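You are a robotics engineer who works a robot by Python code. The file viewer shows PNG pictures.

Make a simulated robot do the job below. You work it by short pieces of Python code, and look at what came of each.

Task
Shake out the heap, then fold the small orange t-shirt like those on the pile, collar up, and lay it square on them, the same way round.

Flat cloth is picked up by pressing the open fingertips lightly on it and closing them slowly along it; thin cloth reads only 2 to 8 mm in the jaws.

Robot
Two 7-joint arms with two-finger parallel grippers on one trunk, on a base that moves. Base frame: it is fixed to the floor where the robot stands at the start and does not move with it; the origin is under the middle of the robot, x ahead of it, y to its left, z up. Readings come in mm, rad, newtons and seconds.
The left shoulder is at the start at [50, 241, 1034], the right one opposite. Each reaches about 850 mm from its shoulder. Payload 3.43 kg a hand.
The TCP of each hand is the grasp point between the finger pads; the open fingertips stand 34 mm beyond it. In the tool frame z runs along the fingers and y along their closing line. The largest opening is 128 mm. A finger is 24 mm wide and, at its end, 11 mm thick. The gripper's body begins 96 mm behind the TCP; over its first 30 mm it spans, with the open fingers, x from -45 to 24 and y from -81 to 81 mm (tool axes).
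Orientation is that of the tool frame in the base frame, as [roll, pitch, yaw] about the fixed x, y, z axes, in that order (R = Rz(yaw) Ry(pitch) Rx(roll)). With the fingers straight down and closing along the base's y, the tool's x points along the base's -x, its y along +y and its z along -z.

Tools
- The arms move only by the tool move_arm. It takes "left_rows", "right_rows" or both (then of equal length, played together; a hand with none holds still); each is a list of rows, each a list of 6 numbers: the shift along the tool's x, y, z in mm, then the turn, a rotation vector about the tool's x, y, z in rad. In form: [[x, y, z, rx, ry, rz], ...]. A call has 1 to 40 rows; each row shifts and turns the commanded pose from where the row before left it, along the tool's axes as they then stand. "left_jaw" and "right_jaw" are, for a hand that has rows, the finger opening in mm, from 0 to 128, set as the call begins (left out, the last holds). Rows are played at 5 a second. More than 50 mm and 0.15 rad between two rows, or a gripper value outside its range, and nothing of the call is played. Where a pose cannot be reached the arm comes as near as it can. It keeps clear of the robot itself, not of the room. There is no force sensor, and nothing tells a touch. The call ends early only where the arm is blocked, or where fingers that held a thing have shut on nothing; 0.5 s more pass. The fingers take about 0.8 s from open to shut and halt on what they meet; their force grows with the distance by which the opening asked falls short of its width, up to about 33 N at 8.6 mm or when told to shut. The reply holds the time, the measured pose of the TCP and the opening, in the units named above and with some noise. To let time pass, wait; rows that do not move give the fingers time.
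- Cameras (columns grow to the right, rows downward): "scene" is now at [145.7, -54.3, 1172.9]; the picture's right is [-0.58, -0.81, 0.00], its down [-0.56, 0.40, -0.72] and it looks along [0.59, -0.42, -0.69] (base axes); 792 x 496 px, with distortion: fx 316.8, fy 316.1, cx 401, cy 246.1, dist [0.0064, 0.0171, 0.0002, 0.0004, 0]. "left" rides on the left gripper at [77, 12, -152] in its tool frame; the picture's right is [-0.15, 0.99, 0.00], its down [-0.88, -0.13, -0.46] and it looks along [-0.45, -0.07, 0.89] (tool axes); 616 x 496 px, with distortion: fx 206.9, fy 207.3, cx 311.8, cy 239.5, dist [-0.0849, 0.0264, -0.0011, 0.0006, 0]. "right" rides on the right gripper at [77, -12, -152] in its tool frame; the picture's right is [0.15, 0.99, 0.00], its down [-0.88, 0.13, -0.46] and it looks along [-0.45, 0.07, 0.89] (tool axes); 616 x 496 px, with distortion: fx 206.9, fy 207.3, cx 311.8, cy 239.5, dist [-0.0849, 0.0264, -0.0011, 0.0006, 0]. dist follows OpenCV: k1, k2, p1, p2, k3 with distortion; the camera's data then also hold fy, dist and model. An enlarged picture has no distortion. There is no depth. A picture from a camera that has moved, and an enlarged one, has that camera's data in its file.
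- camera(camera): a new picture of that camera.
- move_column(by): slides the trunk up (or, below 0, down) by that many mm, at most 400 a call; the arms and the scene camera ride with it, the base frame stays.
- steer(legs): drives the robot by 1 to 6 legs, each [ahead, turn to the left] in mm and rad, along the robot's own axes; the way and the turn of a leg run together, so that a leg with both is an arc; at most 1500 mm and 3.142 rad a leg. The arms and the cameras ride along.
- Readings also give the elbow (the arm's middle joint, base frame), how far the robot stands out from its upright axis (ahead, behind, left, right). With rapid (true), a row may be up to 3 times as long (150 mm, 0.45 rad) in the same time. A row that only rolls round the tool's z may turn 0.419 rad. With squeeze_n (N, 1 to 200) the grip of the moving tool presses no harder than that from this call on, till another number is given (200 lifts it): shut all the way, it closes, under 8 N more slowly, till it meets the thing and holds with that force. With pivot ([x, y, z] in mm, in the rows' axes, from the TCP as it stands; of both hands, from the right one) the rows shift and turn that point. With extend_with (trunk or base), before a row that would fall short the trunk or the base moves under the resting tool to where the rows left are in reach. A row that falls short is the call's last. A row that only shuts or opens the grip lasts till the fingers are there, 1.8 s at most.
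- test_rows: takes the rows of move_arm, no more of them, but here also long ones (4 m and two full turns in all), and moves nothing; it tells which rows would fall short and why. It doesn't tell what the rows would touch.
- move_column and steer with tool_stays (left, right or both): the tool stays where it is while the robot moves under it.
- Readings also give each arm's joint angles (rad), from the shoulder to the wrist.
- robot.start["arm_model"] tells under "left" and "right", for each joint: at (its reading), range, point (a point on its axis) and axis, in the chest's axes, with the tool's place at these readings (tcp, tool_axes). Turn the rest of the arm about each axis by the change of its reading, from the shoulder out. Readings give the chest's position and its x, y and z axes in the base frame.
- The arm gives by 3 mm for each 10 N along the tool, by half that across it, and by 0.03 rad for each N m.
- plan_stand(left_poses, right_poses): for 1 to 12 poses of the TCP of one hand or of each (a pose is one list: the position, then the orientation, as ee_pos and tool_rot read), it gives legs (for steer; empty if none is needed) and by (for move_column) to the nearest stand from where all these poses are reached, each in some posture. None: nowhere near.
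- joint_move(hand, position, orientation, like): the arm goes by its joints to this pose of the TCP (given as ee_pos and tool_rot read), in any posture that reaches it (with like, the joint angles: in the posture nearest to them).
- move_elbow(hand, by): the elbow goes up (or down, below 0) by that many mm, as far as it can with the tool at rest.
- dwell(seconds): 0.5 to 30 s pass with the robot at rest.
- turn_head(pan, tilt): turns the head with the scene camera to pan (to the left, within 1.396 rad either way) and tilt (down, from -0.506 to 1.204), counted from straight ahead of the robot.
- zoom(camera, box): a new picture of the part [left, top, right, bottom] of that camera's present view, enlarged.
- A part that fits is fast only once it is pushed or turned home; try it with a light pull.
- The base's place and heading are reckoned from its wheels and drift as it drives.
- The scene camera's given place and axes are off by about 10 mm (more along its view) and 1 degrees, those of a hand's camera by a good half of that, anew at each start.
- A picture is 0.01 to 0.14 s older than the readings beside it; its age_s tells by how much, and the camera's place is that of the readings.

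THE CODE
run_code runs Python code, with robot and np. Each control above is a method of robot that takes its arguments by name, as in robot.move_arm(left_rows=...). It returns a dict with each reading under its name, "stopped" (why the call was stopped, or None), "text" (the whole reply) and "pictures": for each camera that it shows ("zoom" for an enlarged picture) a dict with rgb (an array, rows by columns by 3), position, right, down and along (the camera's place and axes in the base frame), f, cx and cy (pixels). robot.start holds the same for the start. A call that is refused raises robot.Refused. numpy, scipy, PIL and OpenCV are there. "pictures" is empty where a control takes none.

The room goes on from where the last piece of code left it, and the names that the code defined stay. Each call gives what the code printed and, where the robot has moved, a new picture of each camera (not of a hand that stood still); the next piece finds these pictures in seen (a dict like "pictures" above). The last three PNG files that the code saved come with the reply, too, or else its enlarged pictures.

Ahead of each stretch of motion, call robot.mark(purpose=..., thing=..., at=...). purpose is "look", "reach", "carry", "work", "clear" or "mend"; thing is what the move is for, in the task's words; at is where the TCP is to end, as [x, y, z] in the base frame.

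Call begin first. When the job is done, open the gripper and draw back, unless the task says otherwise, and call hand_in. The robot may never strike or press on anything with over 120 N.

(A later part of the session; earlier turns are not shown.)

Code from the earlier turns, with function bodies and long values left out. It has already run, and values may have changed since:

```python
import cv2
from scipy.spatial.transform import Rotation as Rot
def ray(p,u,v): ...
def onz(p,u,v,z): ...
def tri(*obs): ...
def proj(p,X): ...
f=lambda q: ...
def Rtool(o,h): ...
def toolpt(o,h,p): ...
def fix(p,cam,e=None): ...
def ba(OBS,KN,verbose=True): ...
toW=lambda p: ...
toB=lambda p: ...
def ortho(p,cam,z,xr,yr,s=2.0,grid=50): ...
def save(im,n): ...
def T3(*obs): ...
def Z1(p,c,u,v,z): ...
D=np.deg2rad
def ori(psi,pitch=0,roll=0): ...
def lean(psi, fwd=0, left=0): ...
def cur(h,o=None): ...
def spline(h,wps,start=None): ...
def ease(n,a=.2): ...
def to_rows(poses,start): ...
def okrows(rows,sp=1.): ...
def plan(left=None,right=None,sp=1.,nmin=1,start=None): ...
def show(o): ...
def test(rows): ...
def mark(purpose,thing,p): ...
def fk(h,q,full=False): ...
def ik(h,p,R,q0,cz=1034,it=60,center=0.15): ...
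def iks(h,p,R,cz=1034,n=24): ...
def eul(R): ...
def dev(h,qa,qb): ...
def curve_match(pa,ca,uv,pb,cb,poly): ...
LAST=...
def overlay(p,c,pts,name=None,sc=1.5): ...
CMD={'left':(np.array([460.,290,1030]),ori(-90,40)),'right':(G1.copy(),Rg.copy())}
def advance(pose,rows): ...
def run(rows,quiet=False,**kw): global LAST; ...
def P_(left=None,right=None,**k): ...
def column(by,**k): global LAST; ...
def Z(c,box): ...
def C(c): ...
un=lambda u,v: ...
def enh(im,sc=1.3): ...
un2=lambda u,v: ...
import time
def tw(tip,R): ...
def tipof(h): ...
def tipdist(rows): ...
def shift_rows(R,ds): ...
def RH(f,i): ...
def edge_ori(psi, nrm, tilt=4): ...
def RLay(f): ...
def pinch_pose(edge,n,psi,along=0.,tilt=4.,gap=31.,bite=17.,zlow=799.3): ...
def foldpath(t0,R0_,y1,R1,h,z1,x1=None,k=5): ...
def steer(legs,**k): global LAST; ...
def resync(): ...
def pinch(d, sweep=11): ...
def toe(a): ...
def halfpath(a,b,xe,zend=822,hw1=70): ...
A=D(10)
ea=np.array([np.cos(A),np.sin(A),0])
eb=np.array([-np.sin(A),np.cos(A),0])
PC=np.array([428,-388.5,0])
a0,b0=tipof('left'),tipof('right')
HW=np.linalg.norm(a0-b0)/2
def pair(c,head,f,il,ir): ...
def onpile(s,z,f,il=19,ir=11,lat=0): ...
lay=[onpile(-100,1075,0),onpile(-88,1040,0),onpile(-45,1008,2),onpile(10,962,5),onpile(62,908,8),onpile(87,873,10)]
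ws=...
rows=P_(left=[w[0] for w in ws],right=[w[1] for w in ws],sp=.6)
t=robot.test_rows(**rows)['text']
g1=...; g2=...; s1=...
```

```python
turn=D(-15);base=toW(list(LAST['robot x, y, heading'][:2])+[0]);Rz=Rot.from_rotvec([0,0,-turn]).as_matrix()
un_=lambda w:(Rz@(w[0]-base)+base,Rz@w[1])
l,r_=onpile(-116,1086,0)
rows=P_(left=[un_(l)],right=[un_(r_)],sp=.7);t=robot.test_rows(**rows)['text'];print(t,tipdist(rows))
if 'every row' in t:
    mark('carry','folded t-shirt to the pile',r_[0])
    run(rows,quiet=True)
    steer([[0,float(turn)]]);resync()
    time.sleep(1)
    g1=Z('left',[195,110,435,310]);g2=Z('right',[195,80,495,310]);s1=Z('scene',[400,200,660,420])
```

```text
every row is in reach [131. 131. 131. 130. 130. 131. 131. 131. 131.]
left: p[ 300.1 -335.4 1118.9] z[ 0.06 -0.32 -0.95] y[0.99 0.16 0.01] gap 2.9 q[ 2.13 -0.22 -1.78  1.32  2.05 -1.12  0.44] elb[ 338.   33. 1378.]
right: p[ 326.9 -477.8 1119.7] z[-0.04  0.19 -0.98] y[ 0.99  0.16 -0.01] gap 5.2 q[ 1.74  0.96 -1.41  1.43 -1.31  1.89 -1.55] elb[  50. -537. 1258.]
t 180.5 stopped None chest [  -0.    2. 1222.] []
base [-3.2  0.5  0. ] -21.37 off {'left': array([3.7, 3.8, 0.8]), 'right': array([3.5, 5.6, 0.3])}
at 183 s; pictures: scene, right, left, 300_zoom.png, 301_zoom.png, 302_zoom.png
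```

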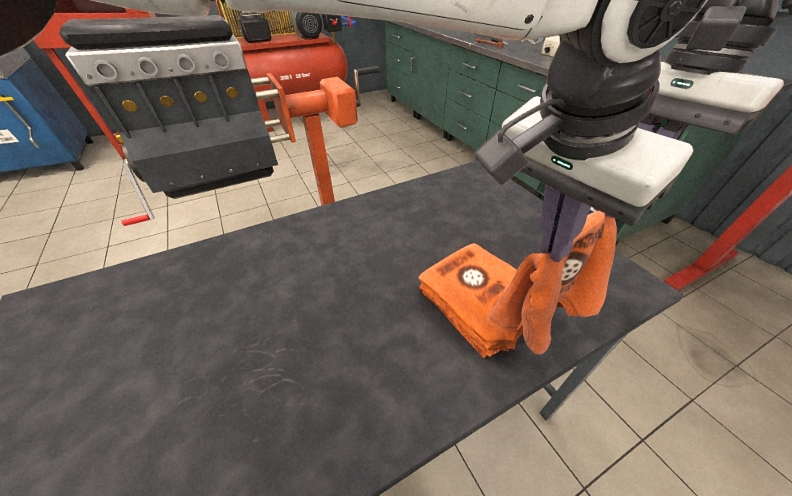

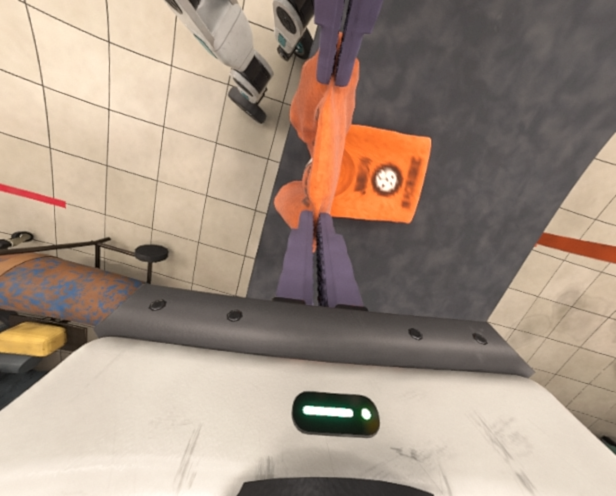

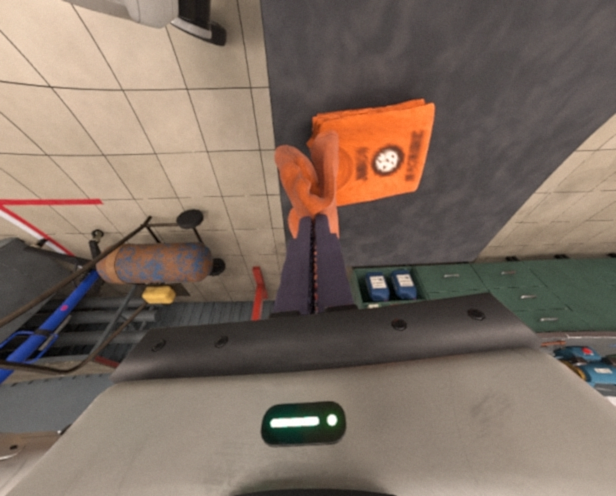

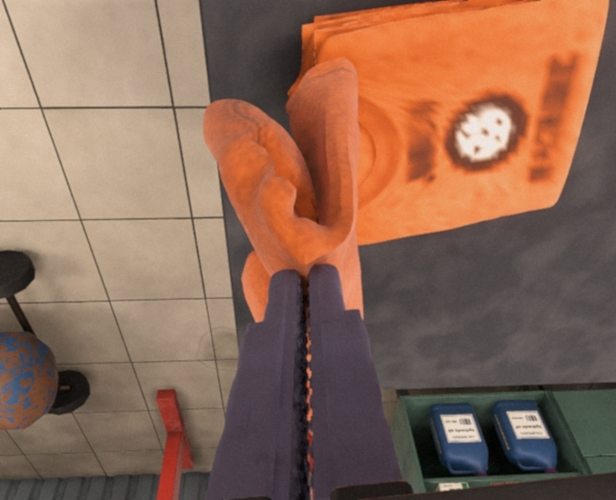

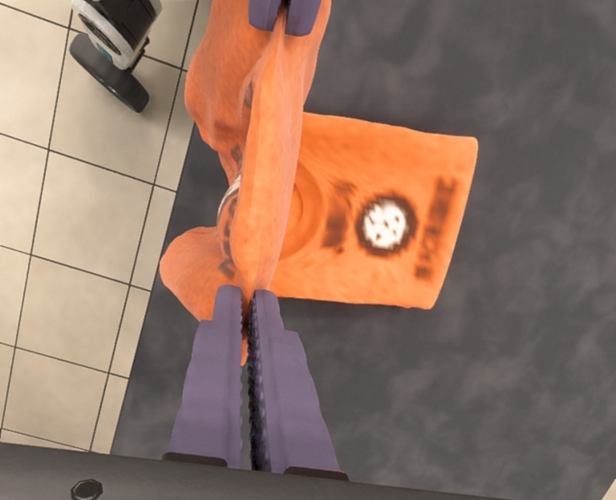

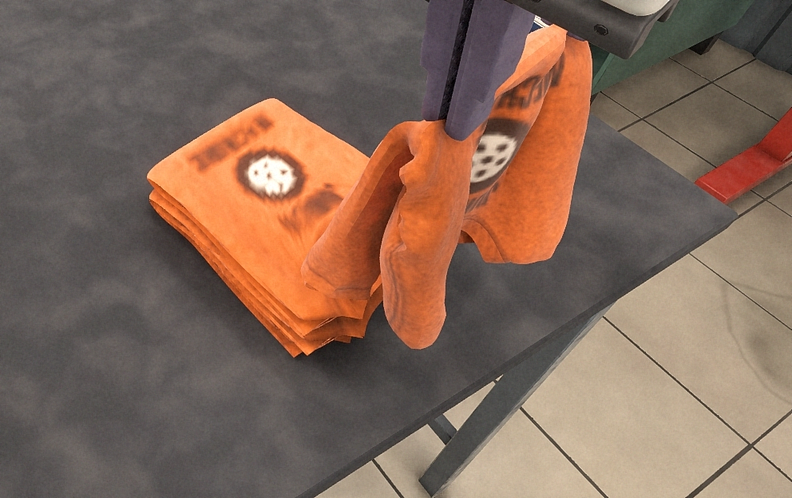

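```python
save(np.hstack([ortho(p,c,854,(280,570),(-520,-260),1.9) for p,c in((s1,'scene'),(g2,'right'),(g1,'left'))]),'a.png')
print('logo',T3((s1,'scene',270,177),(g2,'right',385,224),(g1,'left',485,133)))
hm=T3((s1,'scene',305,280),(g1,'left',345,60));print('hem L',hm,(hm[0]-PC)@ea,(hm[0]-PC)@eb)
sh=T3((s1,'scene',418,348),(g1,'left',215,103));print('sh L',sh,(sh[0]-PC)@ea,(sh[0]-PC)@eb)
for h in CMD: print(h,tipof(h).round(1),(tipof(h)-PC)@ea,(tipof(h)-PC)@eb)
```

```text
logo (array([ 460.6, -389.1,  851.4]), [1.8, 0.2, 1.6])
hem L (array([ 336. , -316.7,  904.1]), [2.6, 2.6]) -78.13437412063755 86.68482901163414
sh L (array([ 254.2, -336.1,  922.9]), [0.7, 0.7]) -162.0604229637746 81.78397953635216
left [ 302.1 -346.3 1086.1] -116.61972885917737 63.44381703723227
right [ 325.7 -471.5 1085.7] -115.13198038014535 -63.9394006633056
at 183 s; pictures: a.png
```

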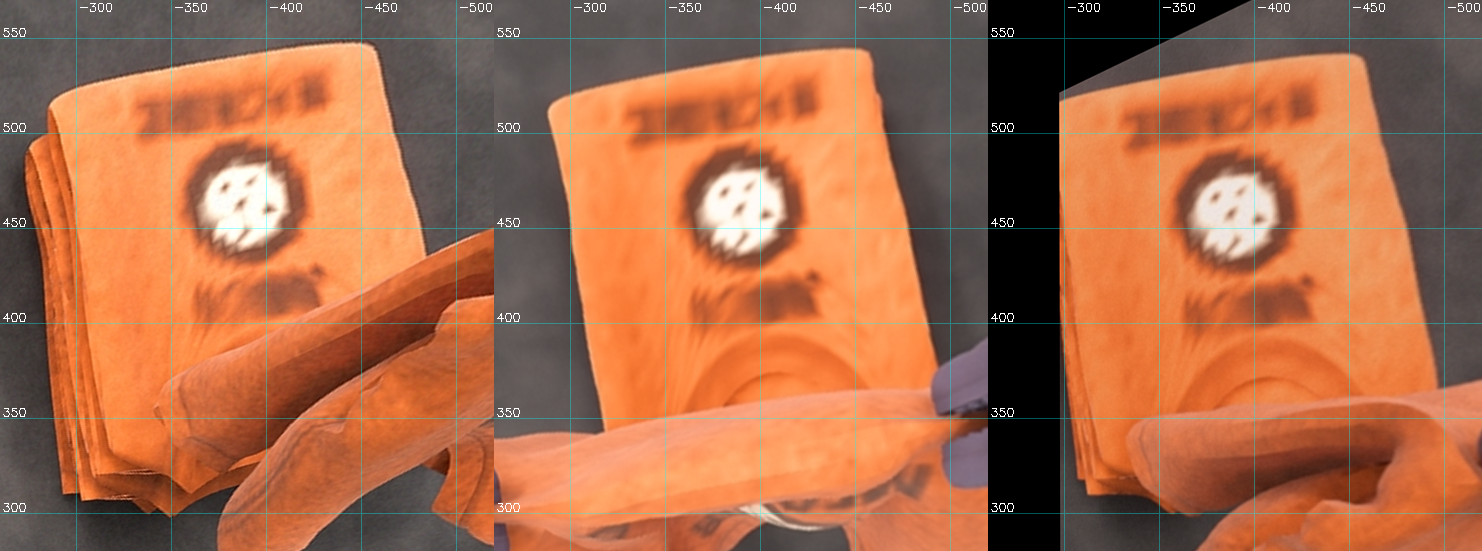

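```python
PC=np.array([427.5,-392.5,0])
ws=[onpile(-131,1058,0,il=21),onpile(-122,1036,0,il=21),onpile(-82,1026,1,il=20),onpile(-40,1004,3),onpile(5,968,5)]
rows=P_(left=[w[0] for w in ws],right=[w[1] for w in ws],sp=.4);t=robot.test_rows(**rows)['text'];print(t,tipdist(rows))
if 'every row' in t:
    mark('carry','folded t-shirt onto the pile',onpile(87,873,10)[1][0])
    run(rows)
    g1=Z('left',[145,110,435,330]);g2=Z('right',[165,40,465,300]);s1=Z('scene',[400,200,640,400])
```

```text
every row is in reach [130. 131. 131. 131. 131. 131. 131. 131. 131. 131. 131. 131. 131. 131.]
left: p[ 415.3 -318.5 1000.7] z[ 0.14 -0.3  -0.94] y[0.98 0.18 0.09] gap 2.9 q[ 1.91 -0.16 -2.02  1.25  1.88 -0.94  0.31] elb[ 378.   39. 1314.]
right: p[ 442.6 -462.6 1002.2] z[ 0.05  0.2  -0.98] y[0.98 0.16 0.09] gap 5.2 q[ 1.52  0.68 -1.44  1.09 -1.44  1.58 -1.7 ] elb[ 130. -501. 1214.]
t 185.9 stopped None chest [-1.000e+00  1.000e+00  1.223e+03] ["left joints allow a turn about the tool's z of: [3.316, -2.269]", "right joints allow a turn about the tool's z of: [4.712, -1.222]"]
off {'left': array([ 0.2, -0.6,  0.7]), 'right': array([-0.5, -0.6,  1. ])}
at 186 s; pictures: scene, right, left, 306_zoom.png, 307_zoom.png, 308_zoom.png
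```

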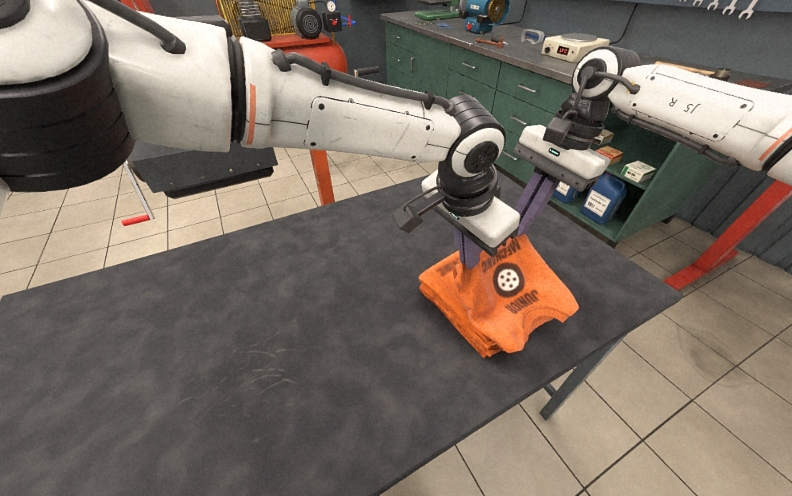

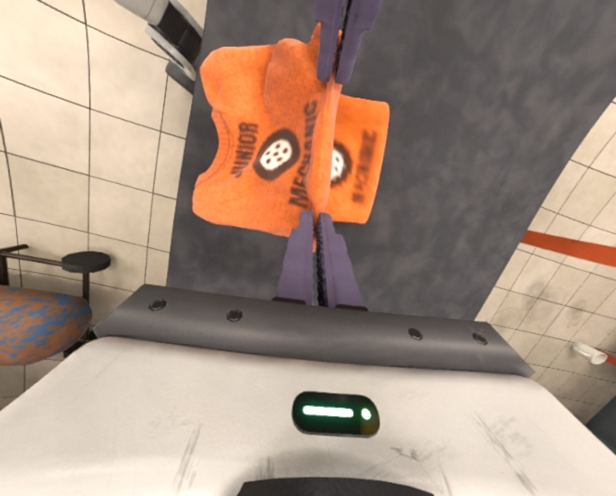

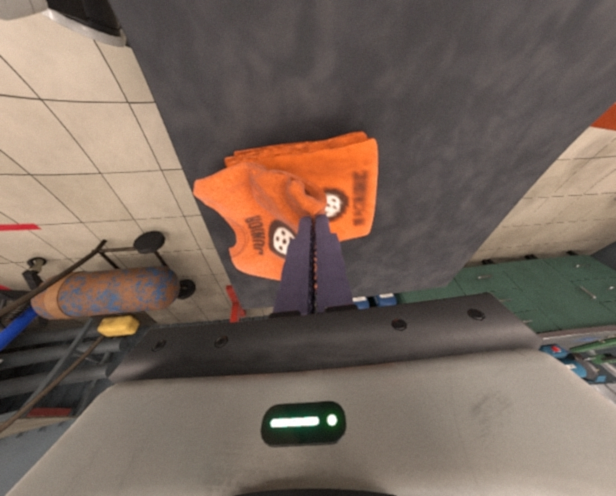

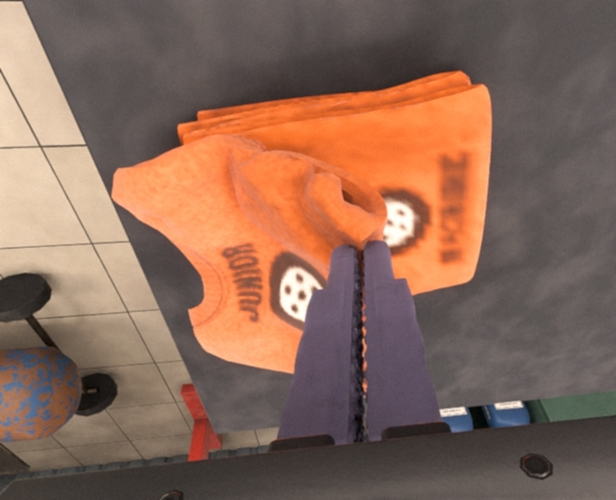

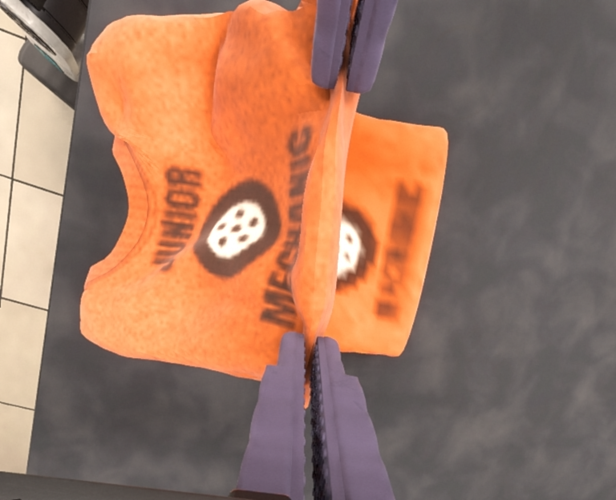

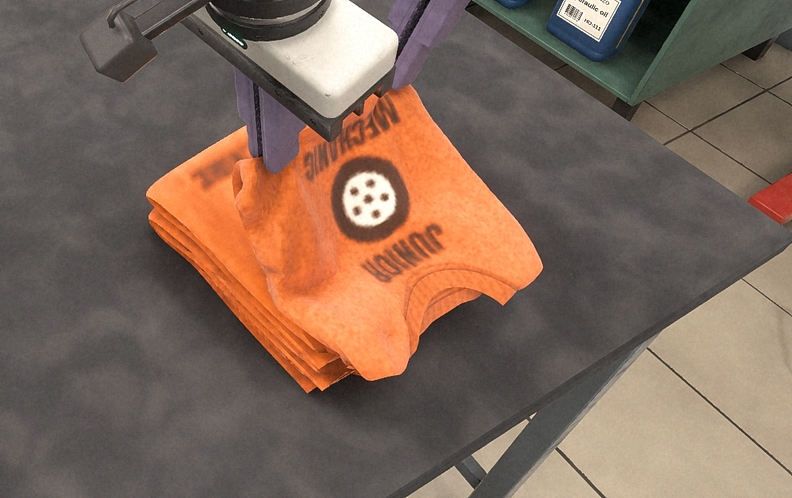

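```python
ws=[onpile(52,925,7),onpile(78,893,8),onpile(88,880,8)]
rows=P_(left=[w[0] for w in ws],right=[w[1] for w in ws],sp=.4);t=robot.test_rows(**rows)['text'];print(t,tipdist(rows))
if 'every row' in t:
    run(rows)
    g1=Z('left',[135,130,405,350]);g2=Z('right',[115,20,415,290]);s1=Z('scene',[390,205,600,375])
    save(np.hstack([ortho(p,c,880,(280,570),(-520,-260),1.9) for p,c in((s1,'scene'),(g2,'right'),(g1,'left'))]),'a.png');save(s1['rgb'],'b.png');save(g1['rgb'],'c.png')
```

```text
every row is in reach [131. 131. 131. 131. 131. 131. 131. 131.]
left: p[ 494.2 -304.3  913.1] z[ 0.19 -0.3  -0.93] y[0.97 0.18 0.14] gap 3.1 q[ 1.69 -0.15 -2.13  1.03  1.79 -0.83  0.14] elb[ 393.   37. 1248.]
right: p[ 522.1 -448.9  915.2] z[ 0.1   0.21 -0.97] y[0.98 0.15 0.13] gap 5.4 q[ 1.42  0.28 -1.45  0.43 -1.47  1.42 -1.99] elb[ 213. -412. 1178.]
t 188.2 stopped None chest [-1.000e+00  1.000e+00  1.223e+03] ["left joints allow a turn about the tool's z of: [3.142, -2.967]", "right joints allow a turn about the tool's z of: [4.887, -1.047]"]
off {'left': array([-1. , -0.4,  1.3]), 'right': array([-1. , -1. ,  2.2])}
at 188 s; pictures: scene, right, left, a.png, b.png, c.png
```

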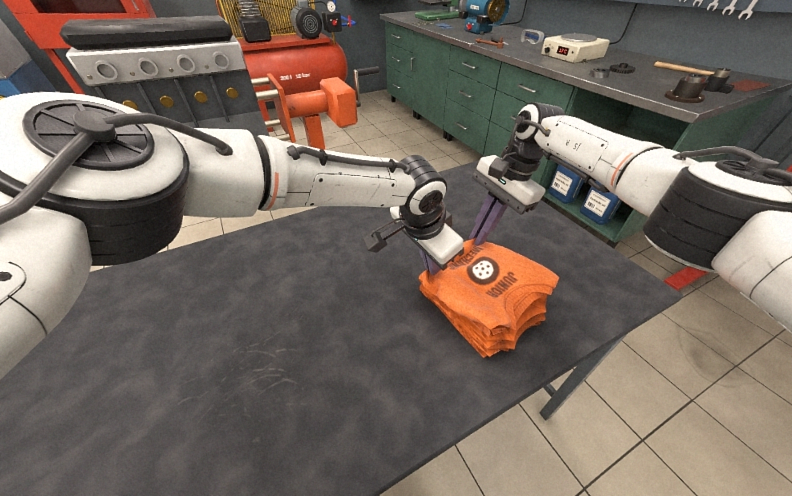

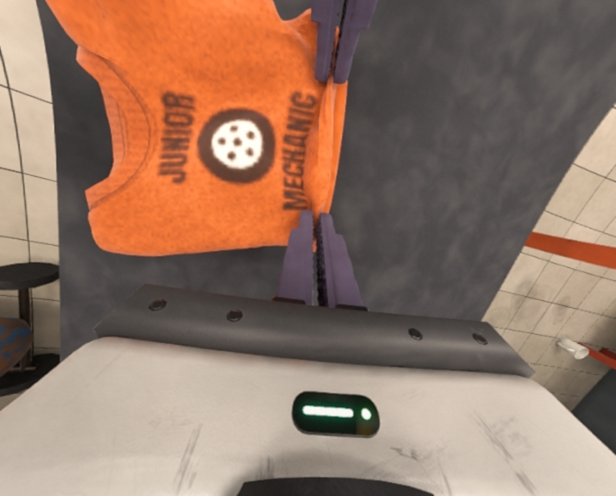

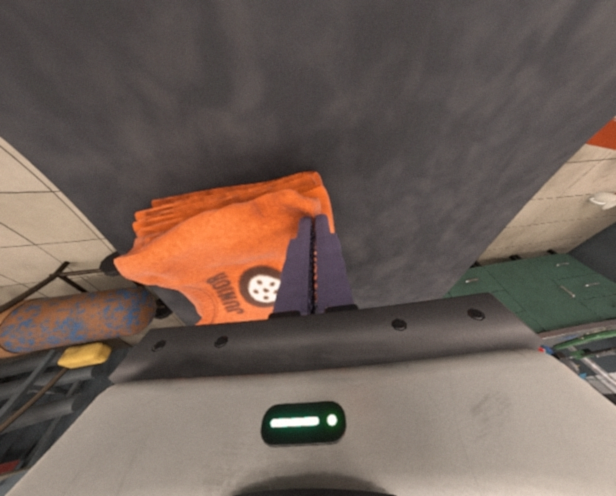

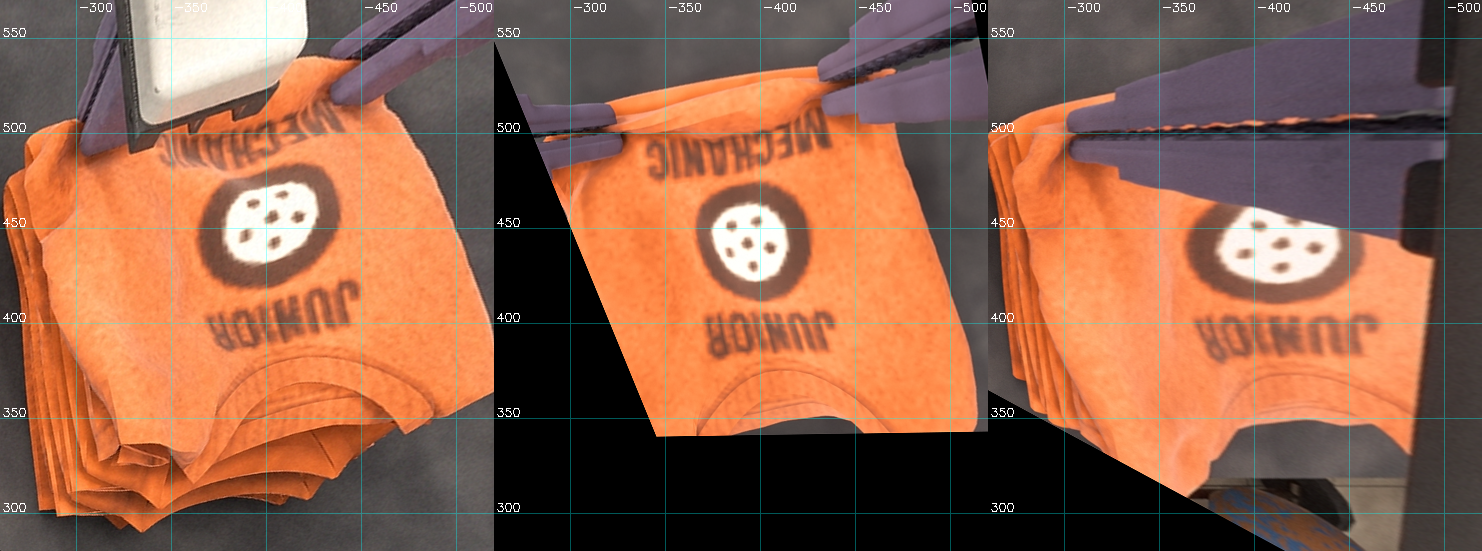

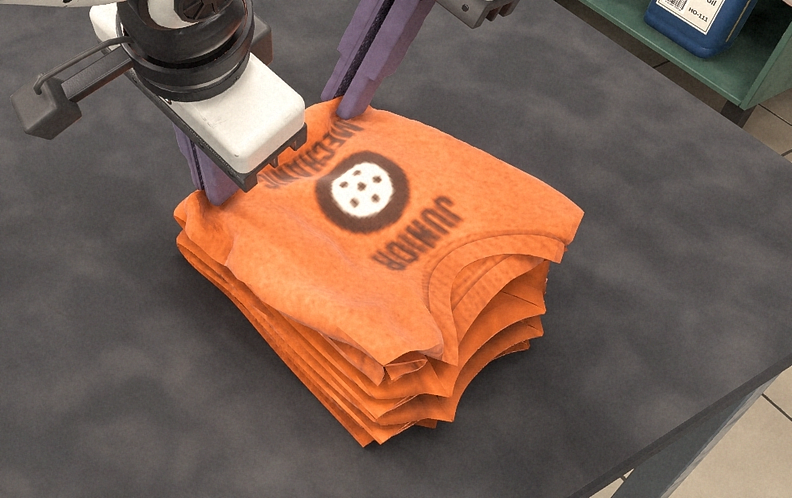

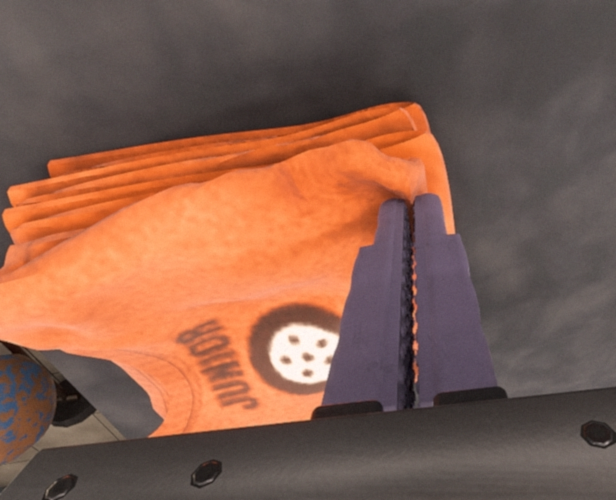

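```python
g2=Z('right',[30,0,360,280]);g1=Z('left',[95,160,345,340]);s2=Z('scene',[465,255,575,365])
save(cv2.resize(g2['rgb'],None,fx=1.5,fy=1.5,interpolation=cv2.INTER_CUBIC),'a.png');save(cv2.resize(g1['rgb'],None,fx=1.5,fy=1.5,interpolation=cv2.INTER_CUBIC),'b.png');save(s2['rgb'],'c.png')
```

```text
at 188 s; pictures: a.png, b.png, c.png
```

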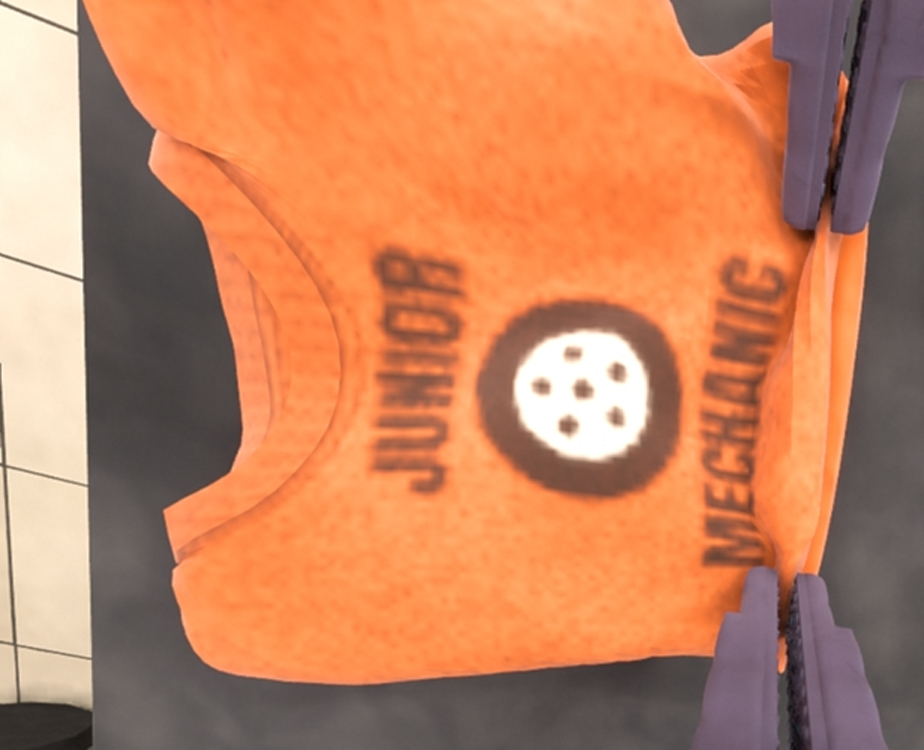

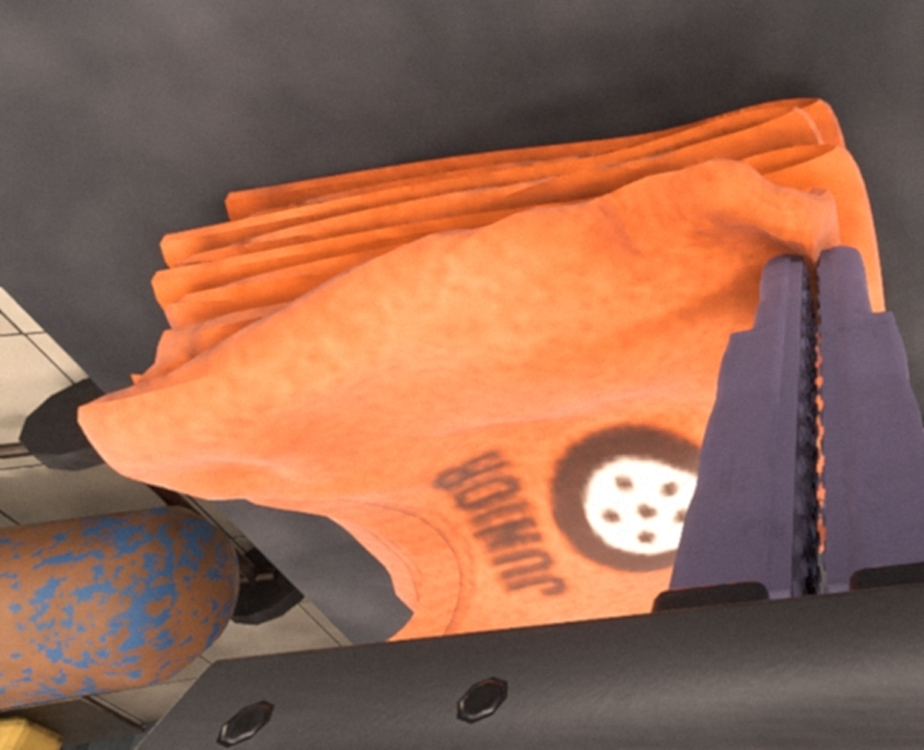

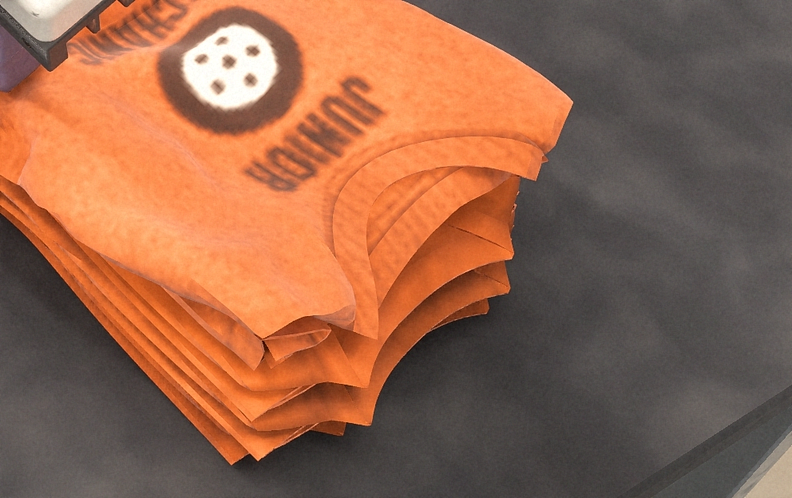

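```python
def pf(nm,r_): p,e=r_;print(nm,'along',round((p-PC)@ea,1),'lat',round((p-PC)@eb,1),'z',p[2],e)
k=lambda u,v:(u/1.5,v/1.5)
pf('logo',T3((s2,'scene',229,62),(g2,'right',*k(584,389)),(g1,'left',*k(647,511))))
pf('collar R',T3((s2,'scene',536,180),(g2,'right',*k(164,513))))
pf('collar L',T3((s2,'scene',377,339),(g2,'right',*k(149,162))))
pf('shoulder R',T3((s2,'scene',573,101),(g2,'right',*k(208,663))))
pf('shoulder L',T3((s2,'scene',262,337),(g1,'left',*k(79,408))))
pf('hem L',T3((s2,'scene',253,370),(g1,'left',*k(167,330))))
pf('pile h1',T3((s2,'scene',254,421),(g1,'left',*k(155,274))))
pf('pile h3',T3((s2,'scene',232,464),(g1,'left',*k(229,193))))
pf('pile cL',(Z1(s2,'scene',366,388,852.5),0));pf('pile cR',(Z1(s2,'scene',513,259,852.1),0))
```

```text
logo along 17.4 lat -3.9 z 893.8 [1.2, 0.8, 0.9]
collar R along -100.6 lat -54.9 z 888.8 [1.4, 1.4]
collar L along -102.5 lat 40.3 z 867.3 [0.7, 0.7]
shoulder R along -88.9 lat -96.5 z 898.1 [0.5, 0.5]
shoulder L along -82.7 lat 94.7 z 898.1 [0.1, 0.1]
hem L along -81.2 lat 89.1 z 867.5 [0.3, 0.3]
pile h1 along -90.3 lat 93.4 z 846.5 [0.3, 0.3]
pile h3 along -87.0 lat 91.5 z 805.0 [0.3, 0.3]
pile cL along -109.6 lat 51.8 z 852.5 0
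pile cR along -110.0 lat -46.4 z 852.1 0
at 188 s; pictures: none, as the robot has not moved
```

```python
ws=[onpile(89,881,8.5),onpile(98,885,12),onpile(106,892,15),onpile(112,908,17),onpile(112,950,17)]
rows={'left_rows':to_rows([w[0] for w in ws[:4]],CMD['left']),'right_rows':to_rows([w[1] for w in ws[:4]],CMD['right'])}
more=plan(left=[ws[4][0]],right=[ws[4][1]],start={'left':ws[3][0],'right':ws[3][1]},sp=.5)
rows={k_:rows[k_]+more[k_] for k_ in rows}
t=robot.test_rows(**rows)['text'];print(t)
if 'every row' in t:
    mark('clear','folded t-shirt on the pile',ws[-1][1][0])
    run(rows,left_jaw=36,right_jaw=36)
    time.sleep(1)
    g1=Z('left',[145,110,405,330]);g2=Z('right',[115,30,415,290]);s1=Z('scene',[400,215,580,370])
```

```text
every row is in reach
left: p[ 513.  -301.6  982.1] z[ 0.34 -0.26 -0.9 ] y[0.93 0.2  0.29] gap 36.0 q[ 1.8  -0.13 -2.04  1.12  1.62 -0.97  0.26] elb[ 391.   45. 1284.]
right: p[ 541.1 -445.9  983. ] z[ 0.25  0.24 -0.94] y[0.95 0.13 0.28] gap 36.4 q[ 1.48  0.44 -1.4   0.71 -1.45  1.37 -1.86] elb[ 186. -452. 1200.]
t 190.0 stopped None chest [-1.000e+00  1.000e+00  1.222e+03] ["left joints allow a turn about the tool's z of: [3.142, -2.793]", "right joints allow a turn about the tool's z of: [4.887, -1.047]"]
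off {'left': array([-0.8, -0.8,  1.4]), 'right': array([-0.6, -1.3,  1.1])}
at 190 s; pictures: scene, right, left, 321_zoom.png, 322_zoom.png, 323_zoom.png
```

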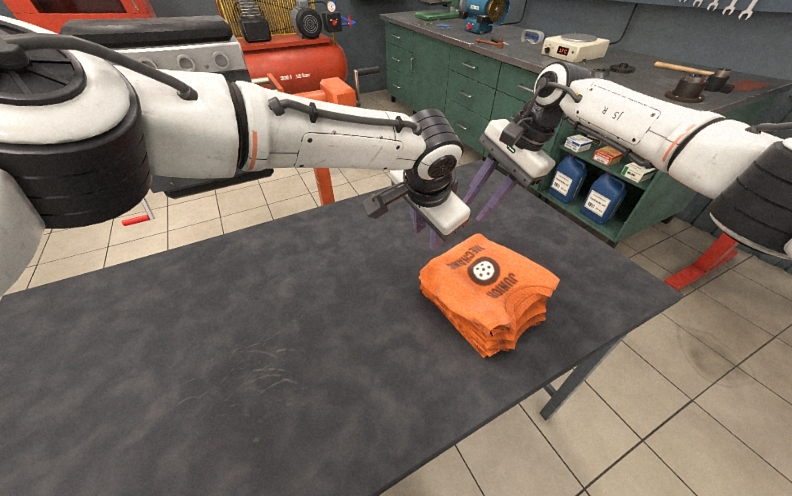

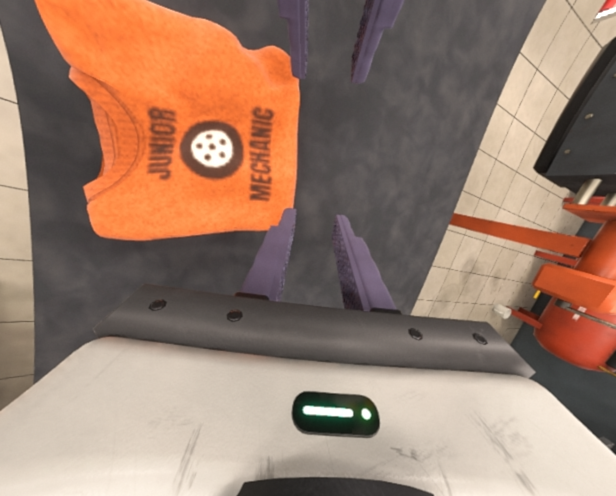

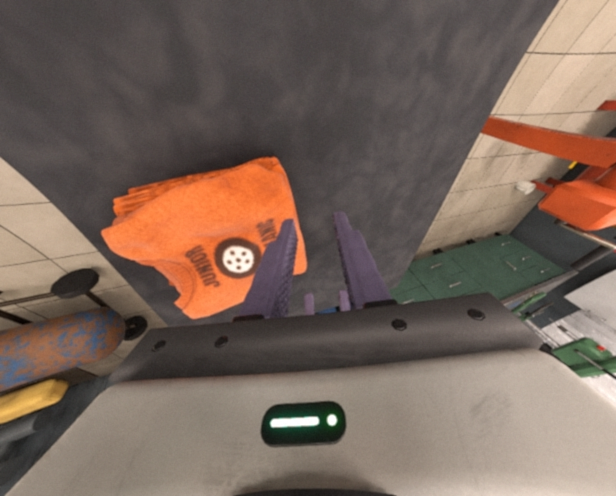

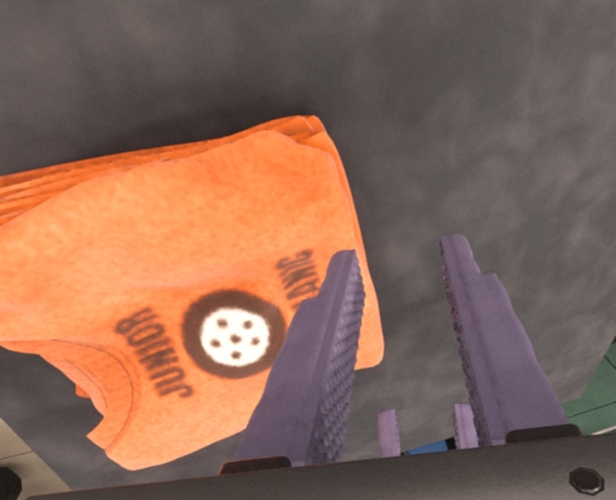

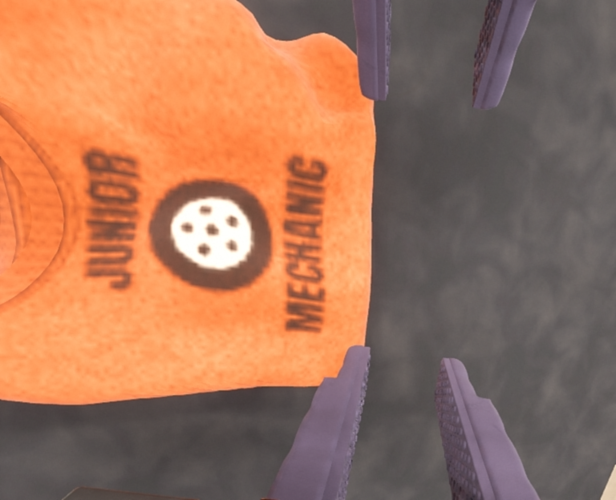

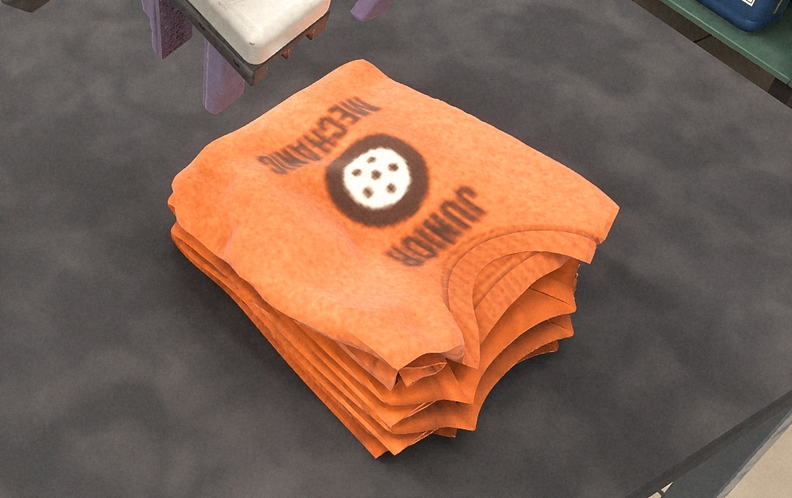

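```python
gL=Z('left',[90,140,330,330]);gR=Z('right',[20,0,320,260])
save(cv2.resize(gL['rgb'],None,fx=1.5,fy=1.5,interpolation=cv2.INTER_CUBIC),'a.png');save(cv2.resize(gR['rgb'],None,fx=1.5,fy=1.5,interpolation=cv2.INTER_CUBIC),'b.png')
pf('logo',T3((s1,'scene',376,175),(g2,'right',213,230),(g1,'left',237,338)))
pf('far R corner',T3((s1,'scene',361,59),(g1,'left',381,364)))
pf('far L corner',T3((s1,'scene',174,180),(g1,'left',331,153)))
pf('M',T3((s1,'scene',379,109),(g2,'right',287,331)));pf('C',T3((s1,'scene',257,160),(g2,'right',326,160)))
save(np.hstack([ortho(p,c,893,(280,570),(-520,-250),1.8) for p,c in((s1,'scene'),(gR,'right'),(gL,'left'))]),'c.png')
```

```text
logo along 16.2 lat -4.1 z 893.3 [0.9, 0.5, 0.8]
far R corner along 98.3 lat -81.6 z 891.1 [1.0, 1.0]
far L corner along 99.6 lat 88.7 z 879.9 [0.6, 0.6]
M along 56.5 lat -55.1 z 888.2 [1.4, 1.4]
C along 75.1 lat 41.1 z 886.9 [0.2, 0.2]
at 190 s; pictures: a.png, b.png, c.png
```

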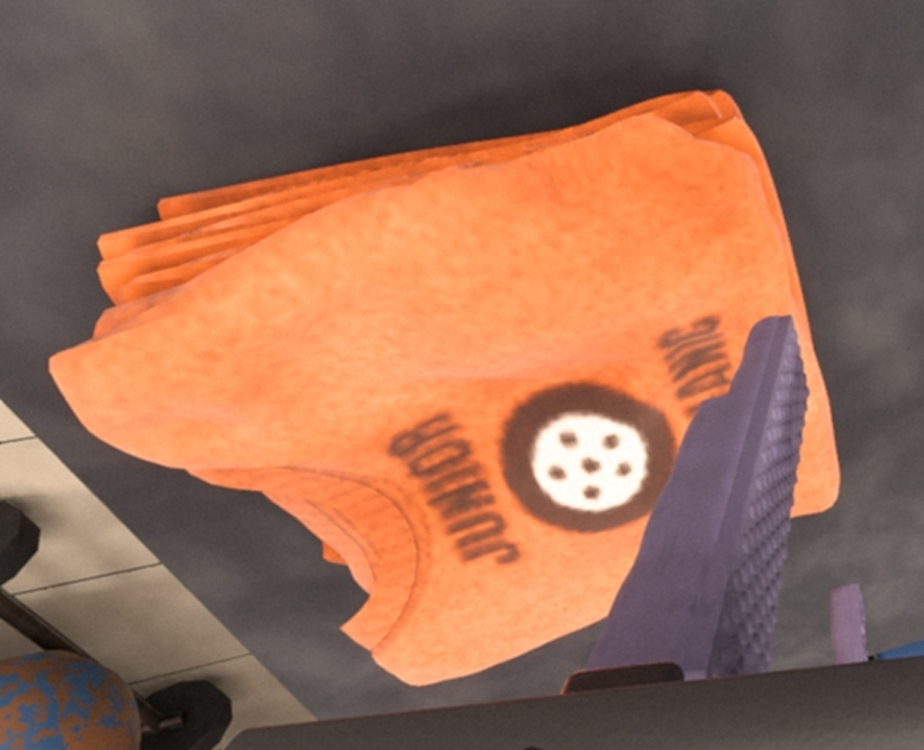

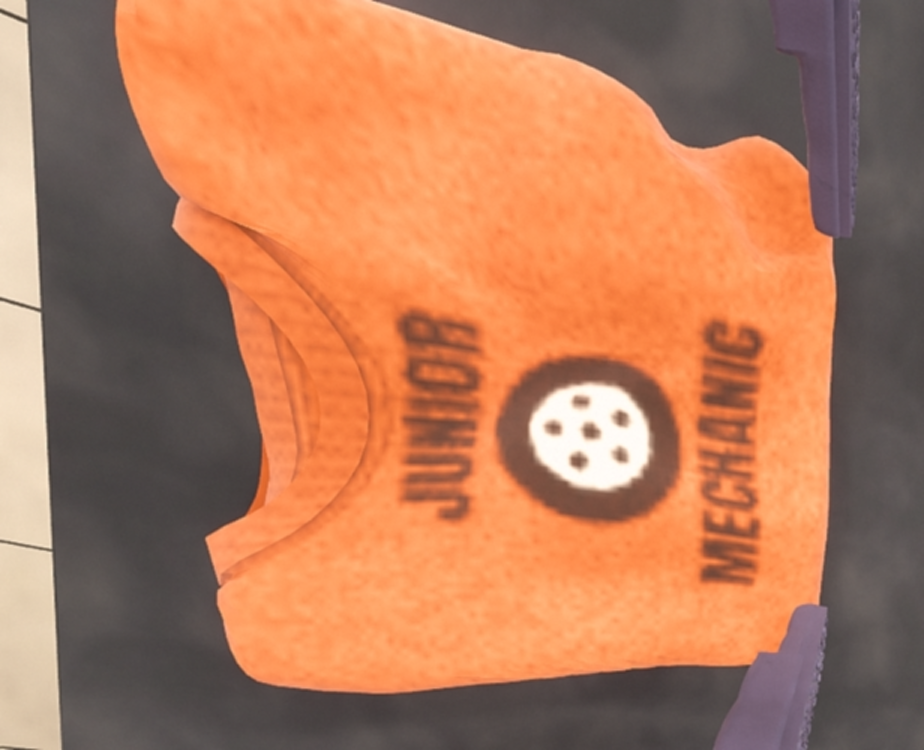

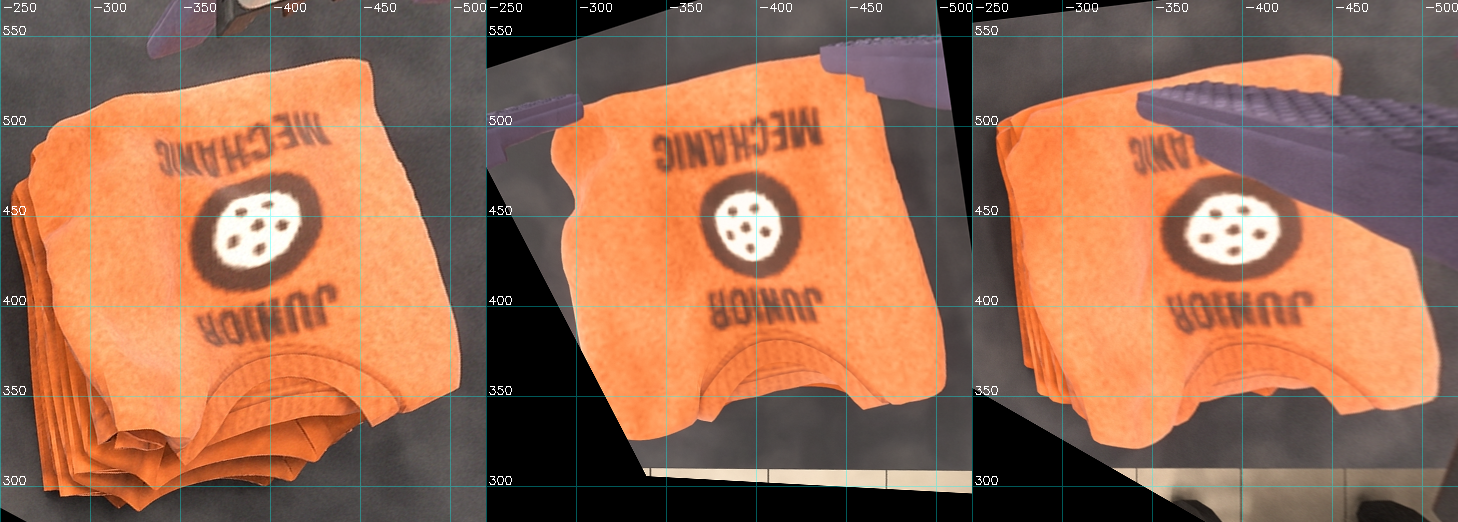

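```python
def heightmap(views,zs=np.arange(860,925,1.5),xr=(300,560),yr=(-520,-260)):
    best=[]
    for z in zs:
        ims=[];ms=[]
        for p,c in views:
            im=ortho(p,c,z,xr,yr,1.0,0).astype(np.float32);m=(im[...,0]>im[...,2]*1.25+10)|(im.min(2)>200)
            g=np.log(im[...,1]+10);g=cv2.GaussianBlur(g,(0,0),.8)-cv2.GaussianBlur(g,(0,0),3.5);ims.append(g);ms.append(m)
        sc_=0
        for i in range(len(ims)):
            for j in range(i):
                B=lambda a:cv2.GaussianBlur(a,(0,0),6)
                n_=B(ims[i]*ims[j])/np.sqrt(B(ims[i]**2)*B(ims[j]**2)+1e-12);sc_=sc_+n_*B((ms[i]&ms[j]).astype(np.float32))
        best.append(sc_)
    best=np.array(best);H=zs[best.argmax(0)];Q=best.max(0)
    for s_ in range(90,-91,-20):
        row=[]
        for l_ in range(85,-86,-17):
            p=PC+s_*ea+l_*eb;i,j=int(xr[1]-p[0]),int(yr[1]-p[1]);row.append(f'{H[i,j]:.0f}' if Q[i,j]>.8 else ' . ')
        print(f'{s_:4d}',' '.join(row))
heightmap([(s1,'scene'),(gR,'right'),(gL,'left')])
```

```text
90  .  884 890 888 886 884  .   .  886  .   . 
  70  .  893 887 887 880 880  .   .   .   .   . 
  50  .   .   .  888 890 888  .   .   .   .   . 
  30  .   .   .  881 888 892 896 898  .   .   . 
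  10  .   .  890 876 882 894 898 899 898  .   . 
 -10  .   .   .  882 878 886 898 899 899 898 893
 -30  .   .  882 878 878 880 894 894 894 898 894
 -50 886  .   .  886 884 881 887 892 896 898 896
 -70  .   .  892 890  .  892 899 892 893 899 898
 -90  .   .   .   .   .   .   .  876 887  .  898
at 190 s; pictures: none, as the robot has not moved
```

```python
ws=[onpile(30,940,8,lat=8),onpile(-38,918,0,il=19,lat=8),onpile(-42,879,0,il=19,lat=8)]
rows=P_(left=[w[0] for w in ws],right=[w[1] for w in ws],sp=.6)
up=plan(left=[onpile(-42,955,0,il=20,lat=8)[0]],right=[onpile(-42,955,0,il=20,lat=8)[1]],start={'left':ws[-1][0],'right':ws[-1][1]},sp=.5)
t=robot.test_rows(**{k_:rows[k_]+up[k_] for k_ in rows})['text'];print(t)
if 'every row' in t:
    mark('work','pat the folded t-shirt flat on the pile',ws[-1][1][0])
    run(rows,left_jaw=52,right_jaw=52)
    sA=Z('scene',[400,215,580,370])
    mark('clear','folded t-shirt on the pile',onpile(-42,955,0,lat=8)[1][0])
    run(up)
    time.sleep(1.5)
    s1=Z('scene',[400,215,580,370])
```

```text
every row is in reach
left: p[ 369.3 -319.1  912.3] z[ 0.06 -0.32 -0.95] y[0.99 0.16 0.01] gap 52.0 q[ 1.68 -0.17 -2.01  1.3   1.66 -0.87  0.44] elb[ 389.   33. 1248.]
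right: p[ 398.1 -462.8  913.7] z[-0.04  0.19 -0.98] y[ 0.99  0.16 -0.01] gap 52.4 q[ 1.4   0.75 -1.53  1.2  -1.47  1.48 -1.67] elb[ 108. -510. 1182.]
t 192.1 stopped None chest [-1.000e+00  1.000e+00  1.222e+03] ["left joints allow a turn about the tool's z of: [3.316, -2.618]", "right joints allow a turn about the tool's z of: [4.712, -1.222]"]
off {'left': array([-1.1, -1.4,  1.2]), 'right': array([-0.2, -1.1,  1.3])}
left: p[ 369.7 -317.7  988.3] z[ 0.07 -0.34 -0.94] y[0.99 0.16 0.01] gap 52.0 q[ 1.83 -0.12 -1.92  1.37  1.74 -0.95  0.43] elb[ 391.   49. 1293.]
right: p[ 397.6 -462.1  989.8] z[-0.04  0.19 -0.98] y[ 0.99  0.16 -0.01] gap 52.4 q[ 1.52  0.77 -1.49  1.24 -1.43  1.62 -1.62] elb[ 105. -515. 1212.]
t 193.4 stopped None chest [-1.000e+00  1.000e+00  1.222e+03] ["left joints allow a turn about the tool's z of: [3.316, -2.618]", "right joints allow a turn about the tool's z of: [4.712, -1.222]"]
off {'left': array([-0.5, -0.6,  1.4]), 'right': array([-0.7, -0.5,  1.4])}
at 193 s; pictures: scene, right, left, 329_zoom.png, 331_zoom.png
```

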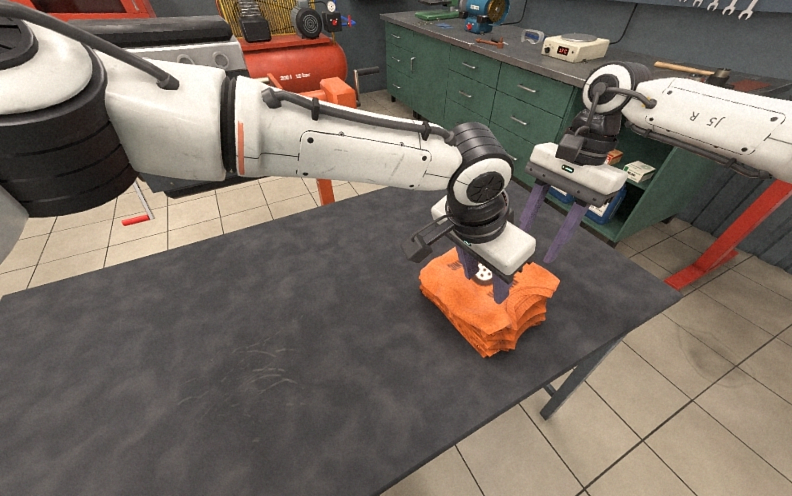

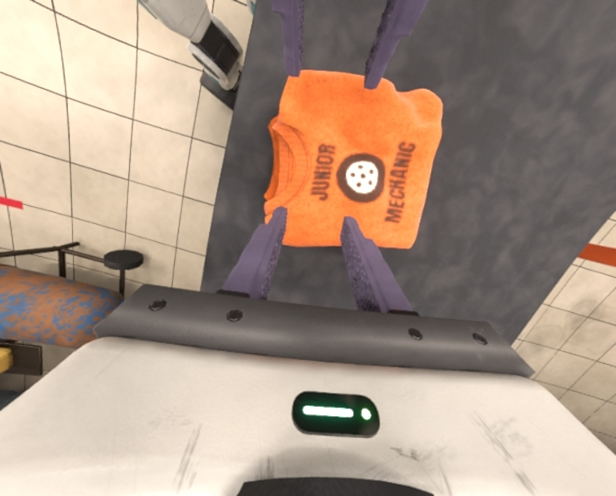

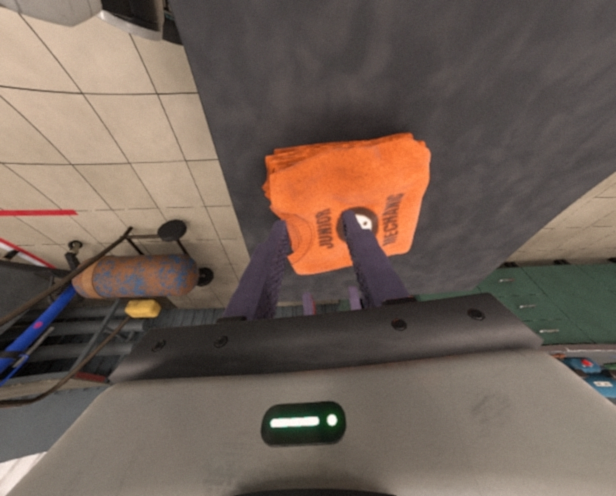

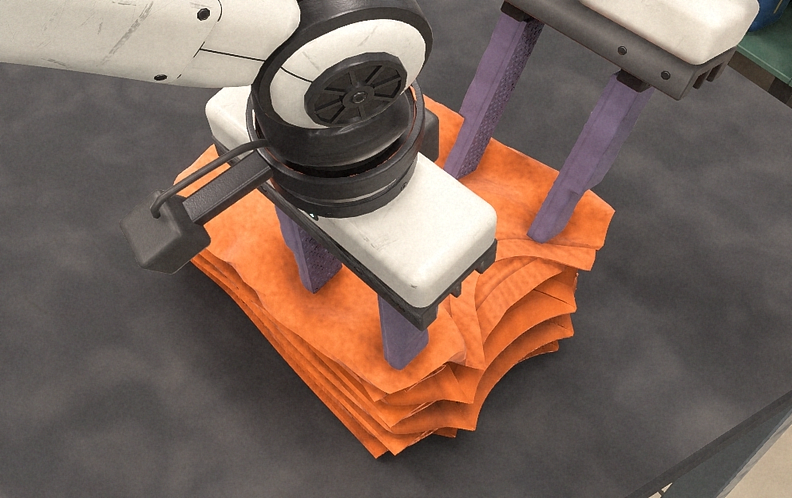

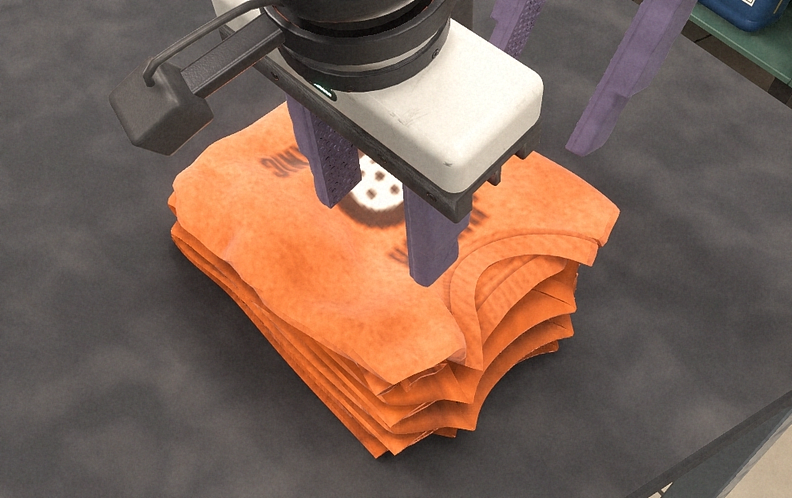

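```python
wl=[tw([385,-250,1000],lean(-85,0,-15)),tw([390,-70,1030],lean(-90,0,-10))]
wr=[tw([375,-490,1005],lean(-85,0,11)),tw([330,-560,1050],lean(-90,0,10))]
rows=P_(left=wl,right=wr,sp=.8);t=robot.test_rows(**rows)['text'];print(t)
if 'every row' in t:
    mark('clear','folded t-shirt on the pile',wl[-1][0])
    run(rows,left_jaw=128,right_jaw=128)
    time.sleep(2)
    s1=Z('scene',[400,215,580,370])
```

```text
every row is in reach
left: p[ 389.2  -64.7 1064.5] z[-0.   -0.17 -0.98] y[ 1.  0. -0.] gap 128.0 q[ 2.06  0.61 -1.86  2.04  1.9  -1.23  0.15] elb[ 412.  273. 1341.]
right: p[ 330.2 -566.7 1084.7] z[ 0.    0.18 -0.98] y[ 1. -0.  0.] gap 128.0 q[ 1.69  0.97 -1.44  1.17 -1.42  1.83 -1.69] elb[  45. -538. 1246.]
t 196.2 stopped None chest [-1.000e+00  1.000e+00  1.221e+03] ["left joints allow a turn about the tool's z of: [3.142, -3.316]", "right joints allow a turn about the tool's z of: [4.712, -1.222]"]
off {'left': array([-0.8, -0.6,  1. ]), 'right': array([ 0.2, -0.8,  1.2])}
at 196 s; pictures: scene, right, left, 335_zoom.png
```

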